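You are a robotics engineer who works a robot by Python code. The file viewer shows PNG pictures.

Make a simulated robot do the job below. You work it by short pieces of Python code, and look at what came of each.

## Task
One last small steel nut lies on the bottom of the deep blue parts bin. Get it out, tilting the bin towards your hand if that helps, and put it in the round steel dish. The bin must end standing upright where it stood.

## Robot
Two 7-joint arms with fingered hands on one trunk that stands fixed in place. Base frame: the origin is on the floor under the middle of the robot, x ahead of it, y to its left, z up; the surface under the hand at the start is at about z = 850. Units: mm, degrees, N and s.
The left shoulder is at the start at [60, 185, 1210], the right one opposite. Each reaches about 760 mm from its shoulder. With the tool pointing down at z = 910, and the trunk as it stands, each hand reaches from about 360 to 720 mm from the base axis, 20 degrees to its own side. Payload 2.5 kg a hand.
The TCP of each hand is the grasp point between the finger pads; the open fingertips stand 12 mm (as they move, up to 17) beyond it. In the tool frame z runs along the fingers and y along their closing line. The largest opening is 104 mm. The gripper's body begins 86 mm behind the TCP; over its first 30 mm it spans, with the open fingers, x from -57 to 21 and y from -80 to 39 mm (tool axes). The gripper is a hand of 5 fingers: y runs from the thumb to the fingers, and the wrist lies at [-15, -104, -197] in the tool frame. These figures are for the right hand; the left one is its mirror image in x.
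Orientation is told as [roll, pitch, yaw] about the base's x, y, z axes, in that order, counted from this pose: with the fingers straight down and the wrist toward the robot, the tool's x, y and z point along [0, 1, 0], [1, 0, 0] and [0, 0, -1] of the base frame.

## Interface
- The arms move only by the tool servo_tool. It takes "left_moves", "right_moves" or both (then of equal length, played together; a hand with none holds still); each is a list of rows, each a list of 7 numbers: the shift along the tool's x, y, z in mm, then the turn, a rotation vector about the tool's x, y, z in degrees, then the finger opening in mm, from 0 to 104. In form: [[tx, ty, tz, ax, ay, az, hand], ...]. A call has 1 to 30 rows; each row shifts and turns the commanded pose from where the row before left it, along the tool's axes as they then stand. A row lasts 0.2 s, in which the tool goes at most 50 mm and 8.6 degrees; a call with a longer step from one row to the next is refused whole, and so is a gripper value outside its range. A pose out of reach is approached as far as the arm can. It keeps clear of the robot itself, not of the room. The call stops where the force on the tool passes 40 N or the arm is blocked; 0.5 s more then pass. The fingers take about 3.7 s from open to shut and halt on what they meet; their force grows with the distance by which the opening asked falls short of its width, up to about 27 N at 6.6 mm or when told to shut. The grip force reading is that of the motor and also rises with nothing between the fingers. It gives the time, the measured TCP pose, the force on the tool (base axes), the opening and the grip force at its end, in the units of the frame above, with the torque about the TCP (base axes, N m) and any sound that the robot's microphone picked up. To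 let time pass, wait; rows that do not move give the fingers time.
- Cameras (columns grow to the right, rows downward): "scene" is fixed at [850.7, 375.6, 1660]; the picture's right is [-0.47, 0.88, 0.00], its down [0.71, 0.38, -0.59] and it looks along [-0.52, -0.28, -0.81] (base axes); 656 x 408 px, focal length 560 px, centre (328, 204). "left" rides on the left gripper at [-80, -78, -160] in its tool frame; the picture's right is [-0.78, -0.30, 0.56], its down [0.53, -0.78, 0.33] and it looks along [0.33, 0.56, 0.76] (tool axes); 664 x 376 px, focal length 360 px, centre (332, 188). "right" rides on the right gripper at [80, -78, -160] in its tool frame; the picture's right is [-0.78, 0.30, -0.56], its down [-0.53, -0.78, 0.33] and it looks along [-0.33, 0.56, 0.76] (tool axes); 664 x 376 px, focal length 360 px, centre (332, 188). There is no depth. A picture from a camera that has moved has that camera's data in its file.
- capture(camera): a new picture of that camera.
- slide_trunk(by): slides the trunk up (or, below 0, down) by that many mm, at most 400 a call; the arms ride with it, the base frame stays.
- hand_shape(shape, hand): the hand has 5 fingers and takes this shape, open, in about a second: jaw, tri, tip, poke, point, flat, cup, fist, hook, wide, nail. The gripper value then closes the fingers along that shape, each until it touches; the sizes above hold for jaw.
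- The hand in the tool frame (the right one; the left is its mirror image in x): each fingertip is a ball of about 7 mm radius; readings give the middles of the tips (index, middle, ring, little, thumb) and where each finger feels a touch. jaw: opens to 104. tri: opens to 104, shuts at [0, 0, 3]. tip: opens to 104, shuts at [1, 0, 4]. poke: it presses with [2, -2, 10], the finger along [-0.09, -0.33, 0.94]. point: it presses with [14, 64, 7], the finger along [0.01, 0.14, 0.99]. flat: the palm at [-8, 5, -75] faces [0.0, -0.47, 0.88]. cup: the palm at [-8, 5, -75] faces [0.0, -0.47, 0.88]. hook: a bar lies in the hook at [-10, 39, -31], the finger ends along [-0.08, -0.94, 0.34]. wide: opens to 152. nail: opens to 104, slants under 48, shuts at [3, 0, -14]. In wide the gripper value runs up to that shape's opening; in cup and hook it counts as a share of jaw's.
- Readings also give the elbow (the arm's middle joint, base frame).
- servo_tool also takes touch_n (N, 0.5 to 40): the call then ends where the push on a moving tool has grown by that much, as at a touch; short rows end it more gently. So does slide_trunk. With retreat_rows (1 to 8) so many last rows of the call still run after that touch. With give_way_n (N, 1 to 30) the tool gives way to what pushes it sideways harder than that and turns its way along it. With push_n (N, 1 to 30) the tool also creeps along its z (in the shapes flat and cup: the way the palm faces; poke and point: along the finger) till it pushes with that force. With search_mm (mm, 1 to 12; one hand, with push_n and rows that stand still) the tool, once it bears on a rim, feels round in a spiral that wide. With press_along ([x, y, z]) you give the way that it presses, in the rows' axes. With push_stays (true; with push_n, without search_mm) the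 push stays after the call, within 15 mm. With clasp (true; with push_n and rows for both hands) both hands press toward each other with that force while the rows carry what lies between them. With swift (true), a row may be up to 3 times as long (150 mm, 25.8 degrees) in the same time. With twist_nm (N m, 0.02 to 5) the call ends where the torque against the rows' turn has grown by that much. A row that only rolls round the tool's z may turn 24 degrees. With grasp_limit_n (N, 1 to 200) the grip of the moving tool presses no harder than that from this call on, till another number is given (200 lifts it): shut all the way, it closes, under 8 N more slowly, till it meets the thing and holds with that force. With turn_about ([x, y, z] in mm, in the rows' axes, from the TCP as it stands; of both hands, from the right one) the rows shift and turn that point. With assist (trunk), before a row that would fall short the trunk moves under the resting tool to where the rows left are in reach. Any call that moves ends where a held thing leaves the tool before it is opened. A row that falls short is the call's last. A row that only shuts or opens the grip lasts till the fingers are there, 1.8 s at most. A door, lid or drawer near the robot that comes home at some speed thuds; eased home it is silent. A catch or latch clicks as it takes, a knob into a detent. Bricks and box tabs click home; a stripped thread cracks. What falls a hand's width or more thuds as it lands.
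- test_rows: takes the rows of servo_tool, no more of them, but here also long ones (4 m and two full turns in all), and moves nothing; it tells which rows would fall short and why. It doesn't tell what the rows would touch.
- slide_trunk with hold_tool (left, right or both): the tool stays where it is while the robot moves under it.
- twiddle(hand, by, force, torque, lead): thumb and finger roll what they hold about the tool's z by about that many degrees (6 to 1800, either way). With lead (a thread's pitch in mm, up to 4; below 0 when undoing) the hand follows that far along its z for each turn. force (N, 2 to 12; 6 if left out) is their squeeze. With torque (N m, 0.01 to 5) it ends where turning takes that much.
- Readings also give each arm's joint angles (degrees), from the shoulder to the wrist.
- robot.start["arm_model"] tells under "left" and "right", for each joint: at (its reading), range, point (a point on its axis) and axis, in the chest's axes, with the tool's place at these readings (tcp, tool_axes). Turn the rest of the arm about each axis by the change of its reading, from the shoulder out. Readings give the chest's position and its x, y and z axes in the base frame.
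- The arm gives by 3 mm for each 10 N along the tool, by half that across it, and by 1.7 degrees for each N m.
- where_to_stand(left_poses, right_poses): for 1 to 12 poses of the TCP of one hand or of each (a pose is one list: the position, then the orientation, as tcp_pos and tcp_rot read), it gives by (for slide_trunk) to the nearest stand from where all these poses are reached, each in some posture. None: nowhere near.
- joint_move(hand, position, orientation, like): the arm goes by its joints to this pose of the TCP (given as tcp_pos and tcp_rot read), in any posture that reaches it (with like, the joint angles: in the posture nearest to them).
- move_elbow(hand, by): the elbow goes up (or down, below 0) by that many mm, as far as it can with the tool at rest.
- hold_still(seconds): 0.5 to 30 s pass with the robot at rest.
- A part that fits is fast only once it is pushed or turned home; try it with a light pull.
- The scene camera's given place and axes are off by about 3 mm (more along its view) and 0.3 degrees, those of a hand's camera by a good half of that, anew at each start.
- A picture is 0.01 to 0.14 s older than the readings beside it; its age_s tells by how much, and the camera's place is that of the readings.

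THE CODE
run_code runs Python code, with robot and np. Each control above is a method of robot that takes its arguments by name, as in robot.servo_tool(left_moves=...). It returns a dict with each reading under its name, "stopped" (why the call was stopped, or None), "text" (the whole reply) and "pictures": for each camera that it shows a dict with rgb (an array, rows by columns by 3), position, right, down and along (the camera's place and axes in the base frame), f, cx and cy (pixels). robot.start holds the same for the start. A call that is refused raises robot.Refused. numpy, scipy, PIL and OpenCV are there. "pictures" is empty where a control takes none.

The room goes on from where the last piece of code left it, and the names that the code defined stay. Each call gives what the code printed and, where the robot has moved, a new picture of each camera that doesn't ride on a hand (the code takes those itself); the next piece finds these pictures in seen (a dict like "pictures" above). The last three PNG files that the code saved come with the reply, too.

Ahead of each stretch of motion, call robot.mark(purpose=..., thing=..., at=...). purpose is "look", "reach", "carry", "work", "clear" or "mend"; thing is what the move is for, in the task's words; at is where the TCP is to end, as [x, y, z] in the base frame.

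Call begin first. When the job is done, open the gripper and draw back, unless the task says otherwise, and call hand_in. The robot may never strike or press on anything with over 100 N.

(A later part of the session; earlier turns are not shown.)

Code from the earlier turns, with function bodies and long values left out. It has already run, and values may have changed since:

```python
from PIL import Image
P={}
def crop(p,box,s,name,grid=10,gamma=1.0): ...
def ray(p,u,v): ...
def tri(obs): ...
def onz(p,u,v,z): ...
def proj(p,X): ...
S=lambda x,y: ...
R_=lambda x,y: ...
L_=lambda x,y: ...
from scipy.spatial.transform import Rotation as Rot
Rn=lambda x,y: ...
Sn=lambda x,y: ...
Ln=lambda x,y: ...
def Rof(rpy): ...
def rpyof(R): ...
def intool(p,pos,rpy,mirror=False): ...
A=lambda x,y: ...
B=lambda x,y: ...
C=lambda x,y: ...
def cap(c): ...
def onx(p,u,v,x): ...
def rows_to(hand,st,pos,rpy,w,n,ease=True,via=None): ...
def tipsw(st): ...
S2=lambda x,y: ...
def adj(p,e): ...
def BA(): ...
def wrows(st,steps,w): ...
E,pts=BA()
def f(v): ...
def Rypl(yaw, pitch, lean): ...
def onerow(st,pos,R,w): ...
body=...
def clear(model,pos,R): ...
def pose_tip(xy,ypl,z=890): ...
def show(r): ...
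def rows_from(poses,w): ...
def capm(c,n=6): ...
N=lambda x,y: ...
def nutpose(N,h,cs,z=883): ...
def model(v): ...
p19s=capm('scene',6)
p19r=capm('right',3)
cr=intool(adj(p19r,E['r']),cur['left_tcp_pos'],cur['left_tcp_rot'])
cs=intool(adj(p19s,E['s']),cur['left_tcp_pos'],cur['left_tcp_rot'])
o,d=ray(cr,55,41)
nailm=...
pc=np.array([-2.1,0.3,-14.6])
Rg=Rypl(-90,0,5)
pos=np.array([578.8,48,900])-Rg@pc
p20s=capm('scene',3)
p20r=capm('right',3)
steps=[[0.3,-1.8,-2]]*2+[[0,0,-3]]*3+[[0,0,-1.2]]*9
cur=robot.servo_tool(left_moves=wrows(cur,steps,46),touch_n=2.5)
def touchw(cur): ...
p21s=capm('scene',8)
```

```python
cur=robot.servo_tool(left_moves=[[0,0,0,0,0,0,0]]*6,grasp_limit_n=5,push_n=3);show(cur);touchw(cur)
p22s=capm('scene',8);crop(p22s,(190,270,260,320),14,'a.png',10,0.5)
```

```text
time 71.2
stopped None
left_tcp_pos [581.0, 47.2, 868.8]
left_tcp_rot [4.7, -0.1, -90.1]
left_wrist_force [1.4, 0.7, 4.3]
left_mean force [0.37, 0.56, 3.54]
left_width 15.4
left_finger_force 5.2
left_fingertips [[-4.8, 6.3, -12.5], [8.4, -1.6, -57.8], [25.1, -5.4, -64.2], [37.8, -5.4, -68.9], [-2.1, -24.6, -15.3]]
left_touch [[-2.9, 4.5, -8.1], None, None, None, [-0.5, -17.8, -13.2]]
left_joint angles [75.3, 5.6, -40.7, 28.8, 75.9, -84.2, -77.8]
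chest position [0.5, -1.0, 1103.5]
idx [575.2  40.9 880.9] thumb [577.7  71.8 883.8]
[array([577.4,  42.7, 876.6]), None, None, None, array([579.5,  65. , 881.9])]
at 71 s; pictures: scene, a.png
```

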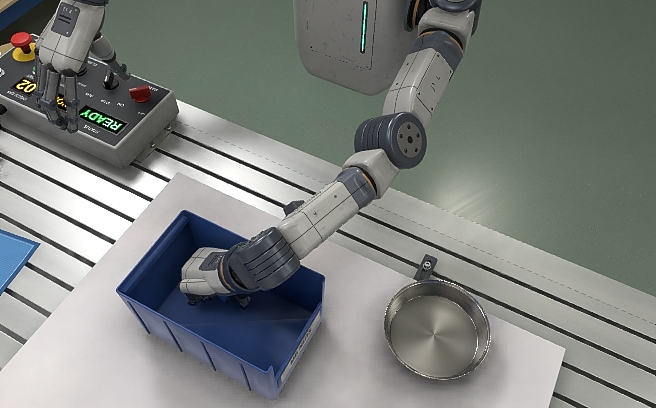

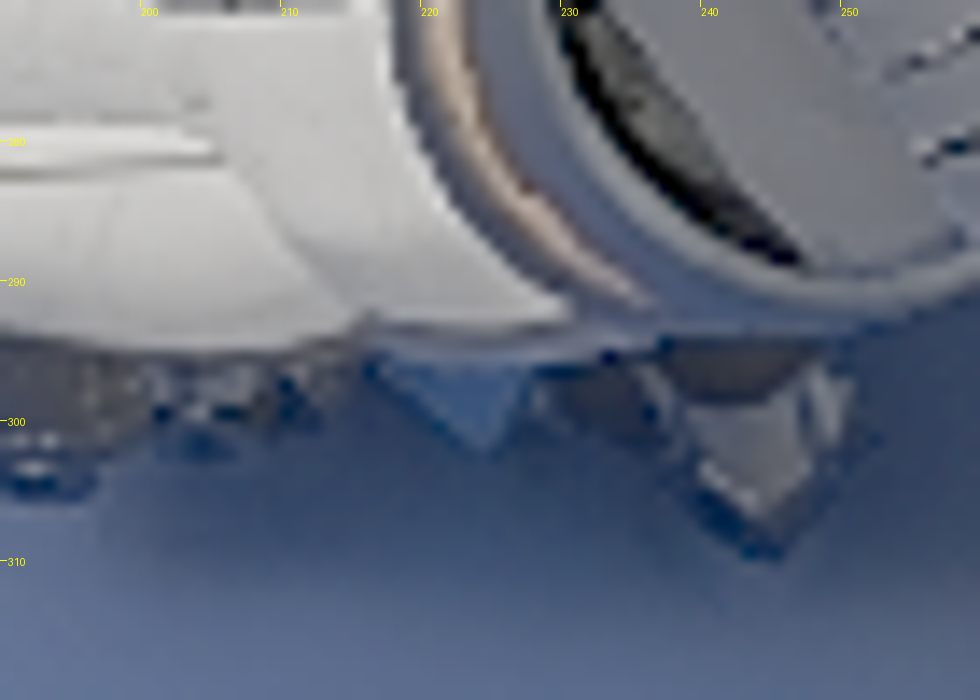

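```python
robot.mark(purpose='carry',thing='small steel nut',at=[612,90,895])
cur=robot.servo_tool(left_moves=wrows(cur,[[0,0,8]]*2,0));show(cur);touchw(cur)
if cur['stopped'] is None and cur['left_width']>8:
    tg=np.array([612,90,895.]);Rg=Rypl(-45,0,0);print(clear(nailm,tg,Rg))
    cur=robot.servo_tool(left_moves=rows_to('left',cur,tg,rpyof(Rg),0,12));show(cur);touchw(cur)
p23=capm('left',4);crop(p23,(270,190,390,340),7,'c.png',10,0.6);st23=cur
p23r=capm('right',3);crop(p23r,(0,0,100,70),10,'a.png',10,0.6)
```

```text
time 72.0
stopped None
left_tcp_pos [580.2, 47.7, 883.2]
left_tcp_rot [4.7, 0.1, -89.9]
left_wrist_force [0.6, 0.5, 0.5]
left_width 15.4
left_finger_force 4.5
left_fingertips [[-3.9, 7.9, -12.9], [8.4, -1.6, -57.8], [25.1, -5.4, -64.2], [37.8, -5.4, -68.9], [-2.1, -24.6, -15.3]]
left_touch [[-1.4, 2.0, -9.3], None, None, None, [-0.4, -18.6, -13.9]]
left_joint angles [76.0, 6.4, -40.4, 31.4, 75.8, -85.9, -75.6]
chest position [0.8, -1.0, 1103.4]
idx [575.3  39.8 895.7] thumb [576.8  72.3 898.3]
[array([578. ,  45.7, 892.4]), None, None, None, array([578.6,  66.3, 897.1])]
{'near': 20.4, 'far': 11.2, 'end': 65.6, 'ledge': 64.0, 'front': 66.8}
time 74.7
stopped None
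left_tcp_pos [613.4, 88.7, 895.5]
left_tcp_rot [0.3, -0.2, -45.3]
left_wrist_force [0.8, -0.1, 0.0]
left_width 15.0
left_finger_force 5.1
left_fingertips [[-3.6, 7.5, -12.7], [8.4, -1.6, -57.8], [25.1, -5.4, -64.2], [37.8, -5.4, -68.9], [-0.9, -23.9, -15.1]]
left_touch [[-1.3, 2.6, -8.4], None, None, None, [-1.3, -18.3, -15.1]]
left_joint angles [68.7, 16.4, -39.9, 54.3, 60.4, -74.8, -24.0]
chest position [0.8, -0.9, 1103.4]
idx [616.   80.8 908.2] thumb [595.9 105.  910.5]
[array([614.3,  85.9, 903.9]), None, None, None, array([599.5, 100.8, 910.5])]
at 75 s; pictures: scene, c.png, a.png
```

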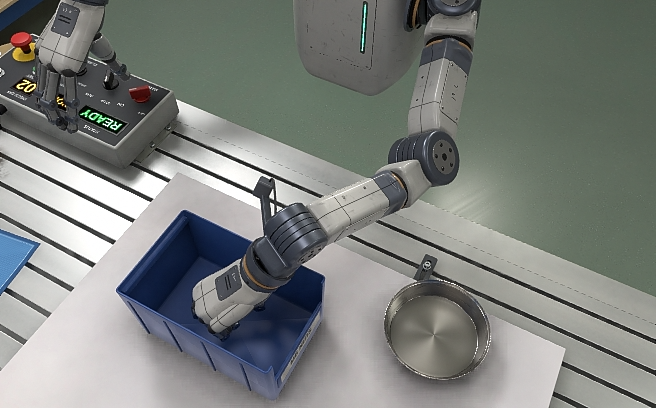

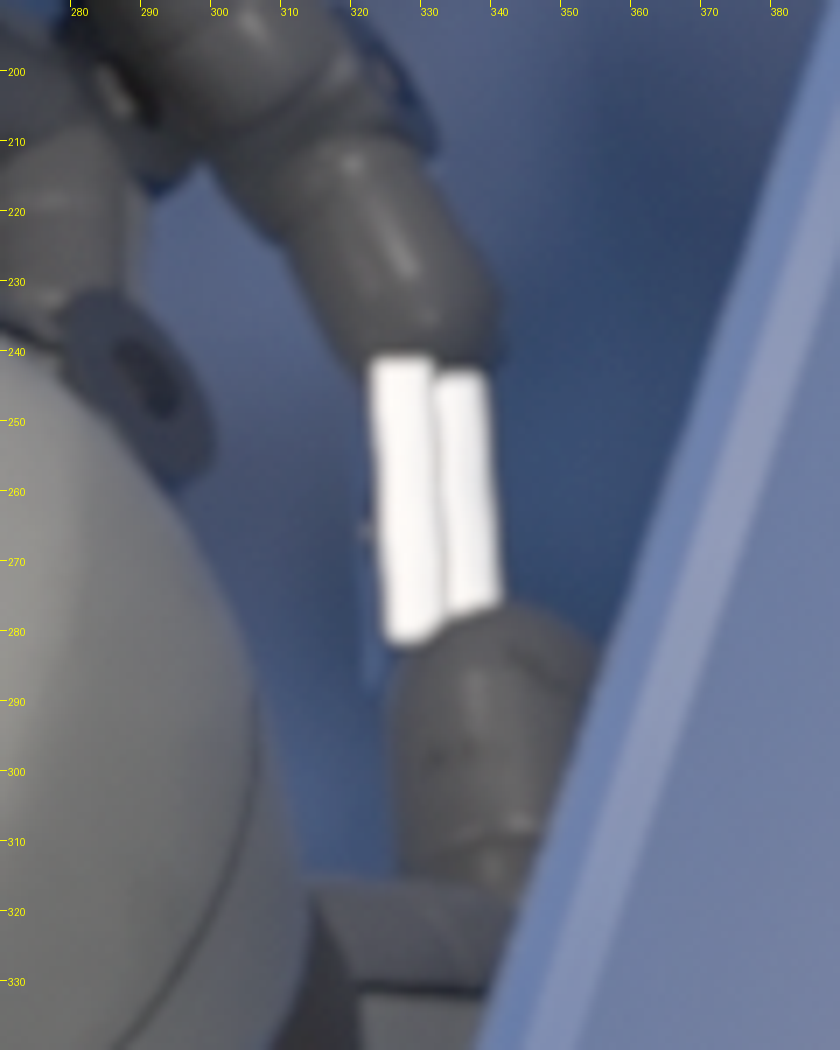

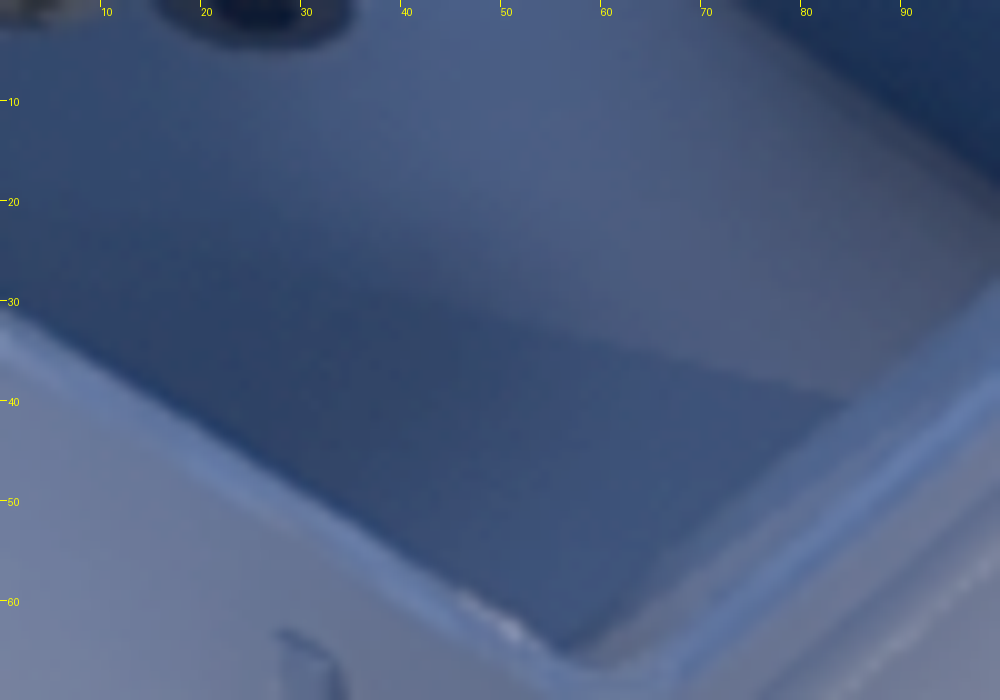

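```python
robot.mark(purpose='carry',thing='small steel nut',at=[494,358,872])
tg=np.array([606,135,1008.]);Rg=Rypl(-35,0,0)
cur=robot.servo_tool(left_moves=rows_to('left',cur,tg,rpyof(Rg),0,10,via=[[611,92,990]]));show(cur)
p24=capm('left',4)
def side(pa,pb,box=(290,200,380,320)):
    a=crop(pa,box,7,'c.png',10,0.6);b=crop(pb,box,7,'c.png',10,0.6)
    im=Image.new('RGB',(a.width*2,a.height));im.paste(a,(0,0));im.paste(b,(a.width,0));im.save('c.png')
side(p23,p24)
lr=rows_to('left',cur,[497,361,893],[0,0,-5],0,15,via=[[592,270,1030],[497,361,1020]])
pp=np.array(cur['left_tcp_pos']);Rr=Rof(cur['left_tcp_rot'])
for x in lr:
    pp=pp+Rr@x[:3];Rr=Rr@Rot.from_rotvec(np.radians(x[3:6])).as_matrix();print(pp.round(),min(clear(nailm,pp,Rr).values()),np.linalg.norm(x[:3]).round())
print(robot.test_rows(left_moves=lr+[[0,0,25,0,0,0,0]])['text'])
```

```text
time 77.1
stopped None
left_tcp_pos [606.1, 136.3, 1009.3]
left_tcp_rot [-0.1, 0.2, -34.8]
left_wrist_force [-1.0, -1.4, 0.4]
left_width 15.0
left_finger_force 4.7
left_fingertips [[-3.6, 7.5, -12.7], [8.4, -1.6, -57.8], [25.1, -5.4, -64.2], [37.8, -5.4, -68.9], [-0.9, -23.9, -15.1]]
left_touch [[-1.0, 1.7, -8.6], None, None, None, [-0.7, -18.1, -13.8]]
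left_joint angles [80.3, 21.9, -38.6, 58.7, 60.6, -87.0, -11.7]
chest position [0.8, -1.0, 1103.9]
idx [ 610.3  129.1 1022. ] thumb [ 586.   149.2 1024.5]
[ 606.  141. 1010.] 39.4 4.0
[ 604.  153. 1012.] 39.7 13.0
[ 600.  173. 1014.] 39.7 21.0
[ 593.  199. 1017.] 41.0 27.0
[ 583.  228. 1018.] 45.0 31.0
[ 570.  258. 1016.] 61.4 33.0
[ 554.  286. 1011.] 75.6 33.0
[ 538.  311. 1001.] 90.5 31.0
[524. 330. 986.] 104.3 29.0
[512. 345. 968.] 114.3 26.0
[504. 354. 947.] 123.5 24.0
[499. 359. 926.] 126.0 22.0
[498. 360. 909.] 127.7 18.0
[497. 361. 897.] 128.6 12.0
[497. 361. 893.] 128.8 4.0
every row is in reach
left fingertips at the last pose, as now bent (base frame): [[504.0, 355.0, 880.0], [497.0, 369.0, 924.0], [495.0, 386.0, 931.0], [495.0, 398.0, 936.0], [474.0, 361.0, 882.0]]
at 77 s; pictures: scene, c.png
```

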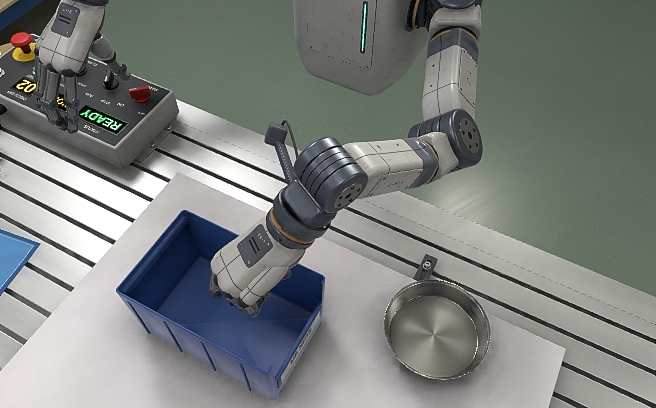

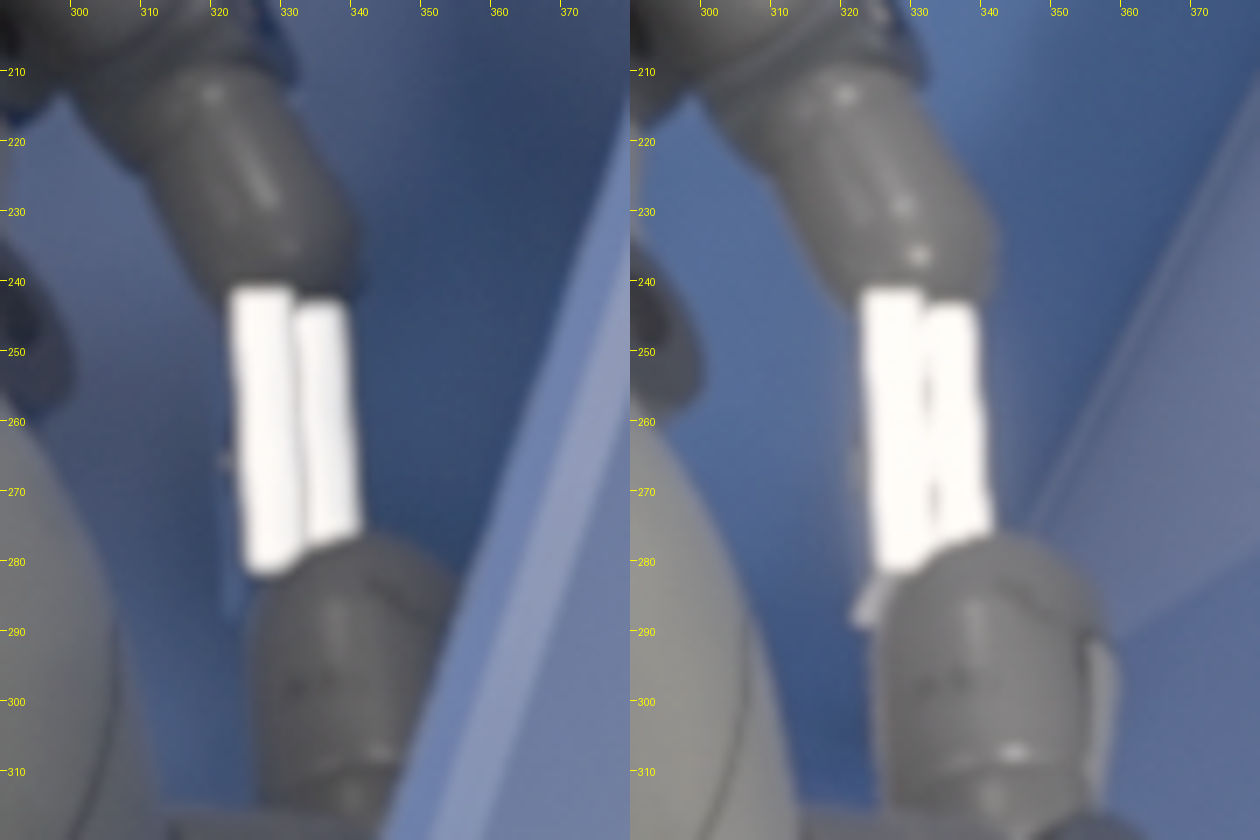

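```python
robot.mark(purpose='carry',thing='small steel nut',at=[490,359,871])
lr=rows_to('left',cur,[490,359,888],[0,0,-5],0,16,via=[[592,270,1030],[490,359,1025]])
cur=robot.servo_tool(left_moves=lr);show(cur)
if cur['stopped'] is None:
    cur=robot.servo_tool(left_moves=wrows(cur,[[0,0,-3]]*3+[[0,0,-1.2]]*14,0),touch_n=2);show(cur);touchw(cur)
p25=capm('left',3);crop(p25,(150,60,560,376),3,'c.png',20,0.9)
```

```text
time 80.7
stopped None
left_tcp_pos [490.5, 358.7, 885.0]
left_tcp_rot [-0.1, 0.0, -5.3]
left_wrist_force [0.3, 0.4, -0.7]
left_width 15.1
left_finger_force 5.1
left_fingertips [[-3.6, 7.5, -12.7], [8.4, -1.6, -57.8], [25.1, -5.4, -64.2], [37.8, -5.4, -68.9], [-0.9, -23.9, -15.1]]
left_touch [[-0.7, 1.2, -9.7], None, None, None, [-0.9, -17.7, -13.9]]
left_joint angles [33.5, 65.5, -20.2, 95.9, 65.0, -70.4, 9.2]
chest position [0.8, -1.0, 1103.3]
idx [497.6 354.4 897.7] thumb [466.6 360.  900.1]
time 82.2
stopped stopped in row 5 (left hand): the force on the tool changed by as much as was asked; the commanded pose now lies on the row's line, as far along as the tool got
left_tcp_pos [490.6, 357.5, 878.4]
left_tcp_rot [-0.2, 0.0, -4.8]
left_wrist_force [-0.4, -0.9, 1.0]
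left_width 15.0
left_finger_force 5.8
left_fingertips [[-3.6, 7.5, -12.7], [8.4, -1.6, -57.8], [25.1, -5.4, -64.2], [37.8, -5.4, -68.9], [-0.9, -23.9, -15.1]]
left_touch [[-2.4, 2.8, -9.3], None, None, None, [-0.9, -19.0, -14.5]]
left_joint angles [32.2, 65.3, -20.4, 96.4, 64.0, -69.2, 10.3]
chest position [0.8, -1.0, 1103.3]
idx [497.8 353.3 891.1] thumb [466.7 358.7 893.5]
[array([493.2, 354.9, 887.7]), None, None, None, array([471.6, 358.2, 892.9])]
at 82 s; pictures: scene, c.png
```

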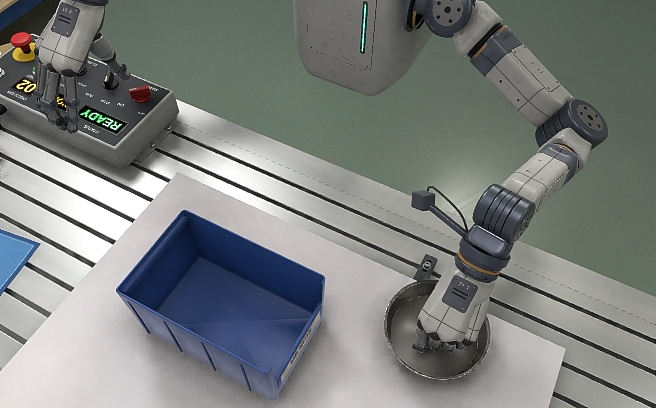

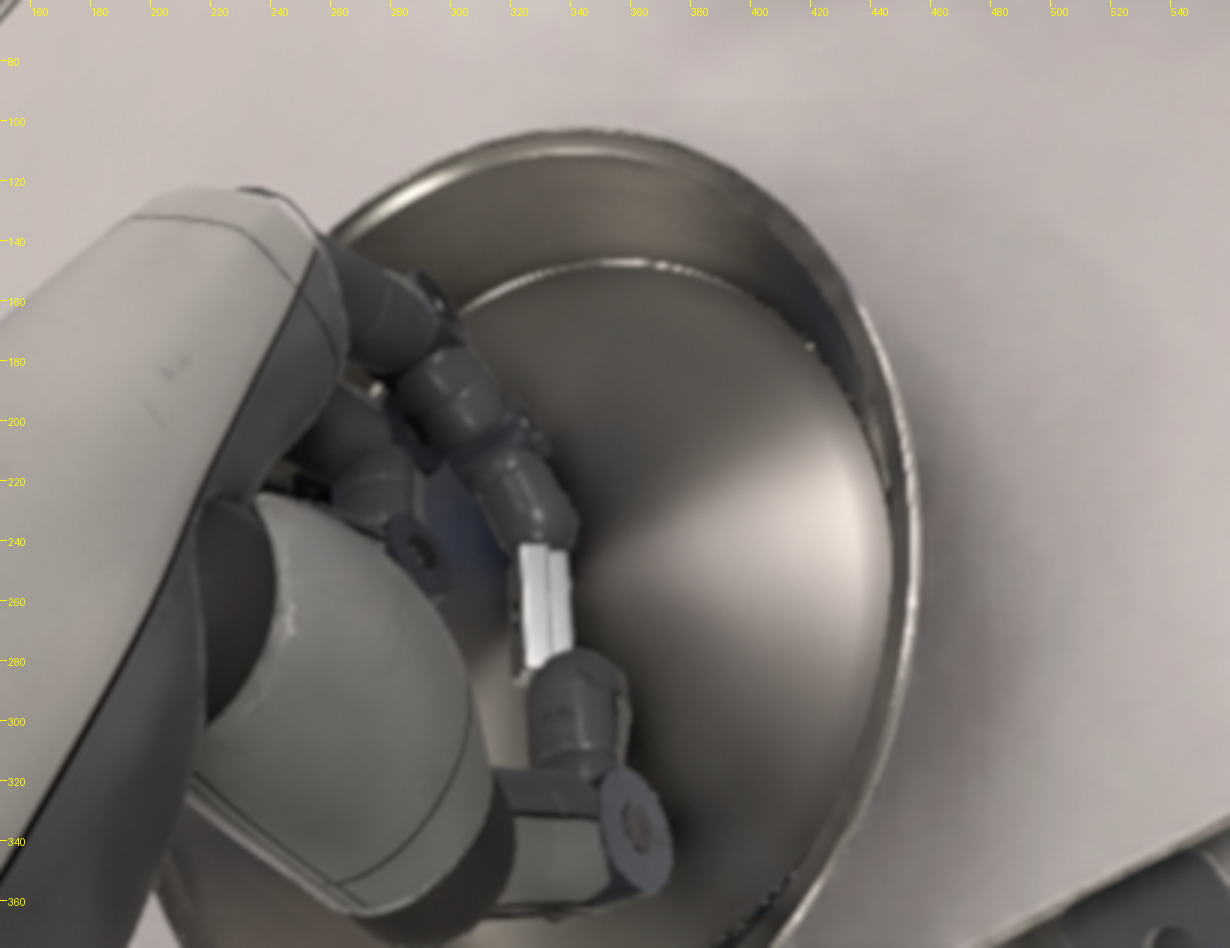

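```python
robot.mark(purpose='clear',thing='small steel nut',at=[420,385,1050])
cur=robot.servo_tool(left_moves=[[0,0,0,0,0,0,40]]*2);show(cur)
if cur['left_width']>30:
    lr=rows_to('left',cur,[420,385,1050],[0,0,0],40,11,via=[np.array(cur['left_tcp_pos'])+[0,0,130]])
    t=robot.test_rows(left_moves=lr)['text'];print(t)
    if t.startswith('every row'):cur=robot.servo_tool(left_moves=lr);show(cur)
p26=capm('left',3);crop(p26,(0,0,664,376),2,'c.png',50,0.9)
p26s=capm('scene',3)
a=crop(P['scene'],(100,195,510,408),3,'b.png',50,0.8);b=crop(p26s,(100,195,510,408),3,'b.png',50,0.8)
im=Image.new('RGB',(a.width,a.height*2));im.paste(a,(0,0));im.paste(b,(0,a.height));im.save('b.png')
```

```text
time 83.7
stopped None
left_tcp_pos [490.9, 358.0, 881.6]
left_tcp_rot [-0.1, 0.0, -4.8]
left_wrist_force [0.3, 0.2, 5.2]
left_mean force [0.75, 0.08, 2.77]
left_width 46.4
left_finger_force 0.1
left_fingertips [[-0.2, 27.6, -14.0], [9.1, -4.1, -47.4], [25.6, -4.8, -57.1], [36.7, -7.0, -62.8], [1.8, -34.8, -11.9]]
left_touch [None, None, None, None, [3.6, -31.7, -3.4]]
left_joint angles [32.7, 65.4, -20.3, 96.4, 64.1, -69.6, 10.3]
chest position [0.6, -1.2, 1103.3]
idx [518.4 355.5 895.6] thumb [456.4 362.7 893.5]
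every row is in reach
left fingertips at the last pose, as now bent (base frame): [[448.0, 384.0, 1061.0], [417.0, 394.0, 1094.0], [415.0, 410.0, 1104.0], [414.0, 422.0, 1110.0], [386.0, 385.0, 1059.0]]
time 86.5
stopped None
left_tcp_pos [420.7, 384.7, 1047.7]
left_tcp_rot [-0.2, 0.1, -0.3]
left_wrist_force [-0.5, -0.6, 0.5]
left_width 42.1
left_finger_force 0.0
left_fingertips [[-0.2, 27.6, -14.0], [9.1, -4.1, -47.4], [24.8, -6.7, -55.9], [36.4, -7.5, -61.6], [-0.9, -28.6, -15.0]]
left_joint angles [49.8, 76.9, -10.9, 102.1, 78.4, -94.9, 14.2]
chest position [0.8, -1.0, 1103.3]
idx [ 448.3  384.4 1061.7] thumb [ 392.1  384.  1062.8]
at 87 s; pictures: scene, c.png, b.png
```

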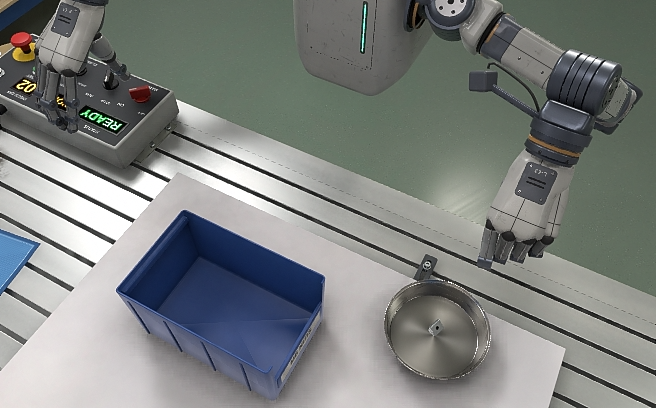

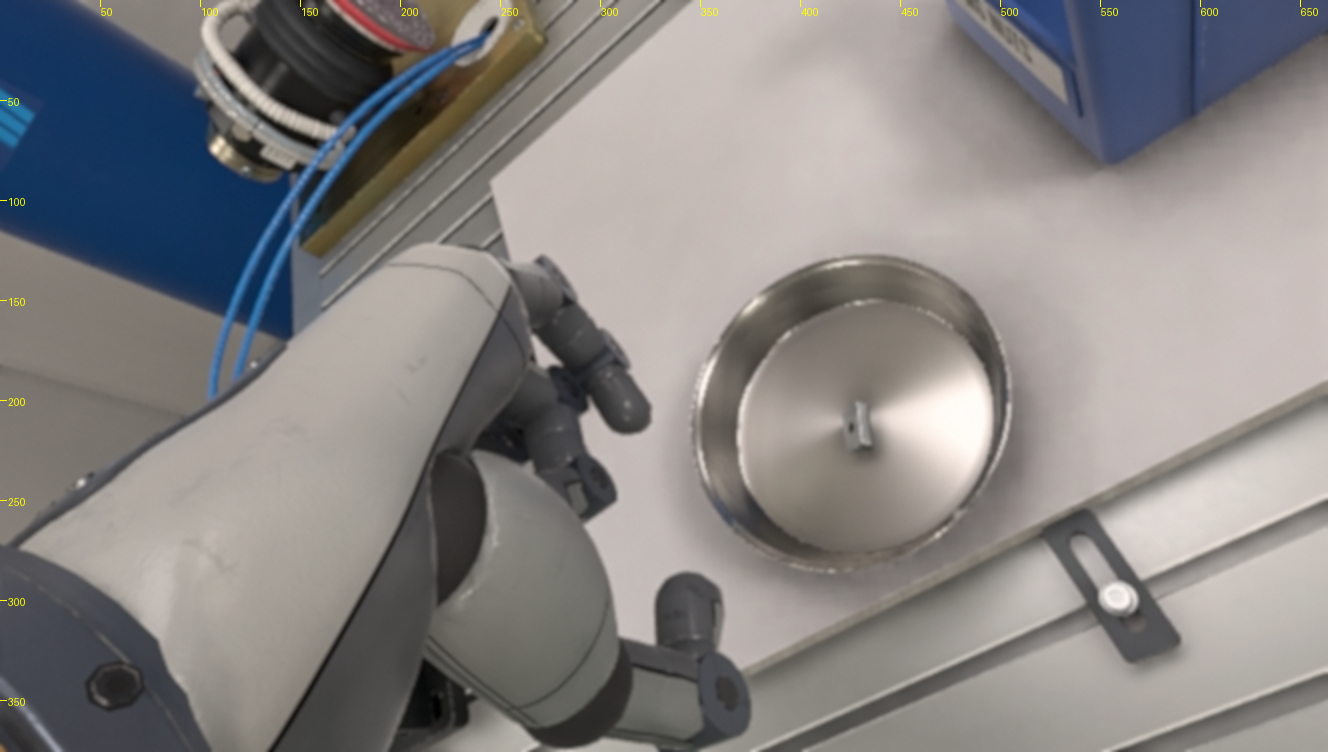

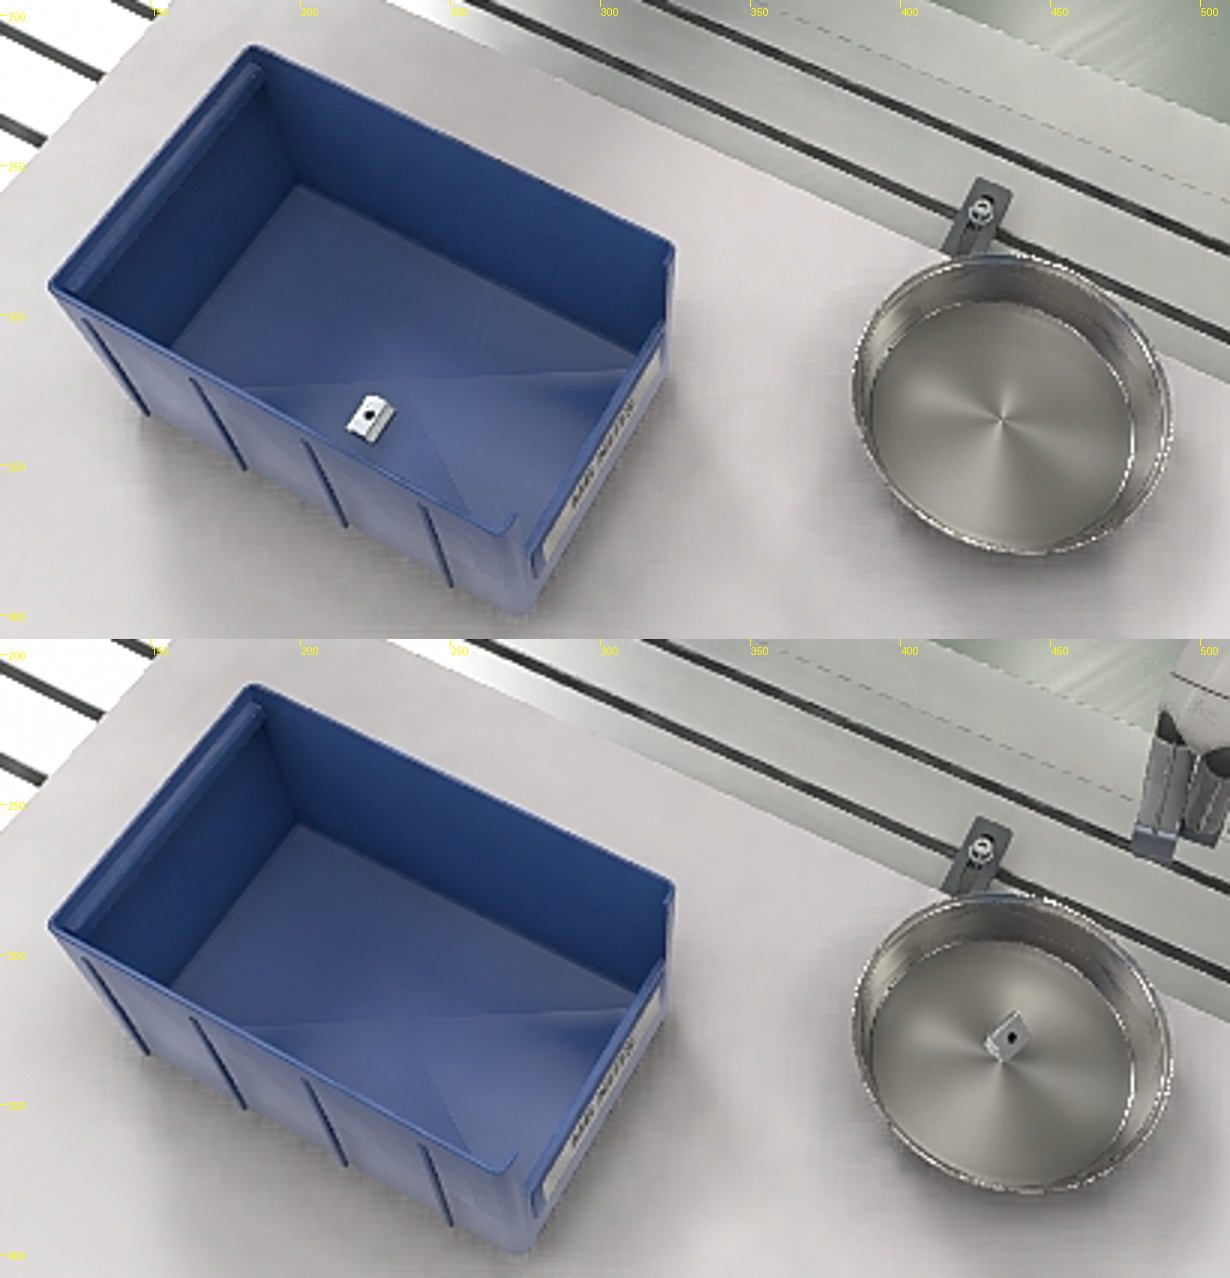

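Request:
hand_in()

```text
Handed in.
```

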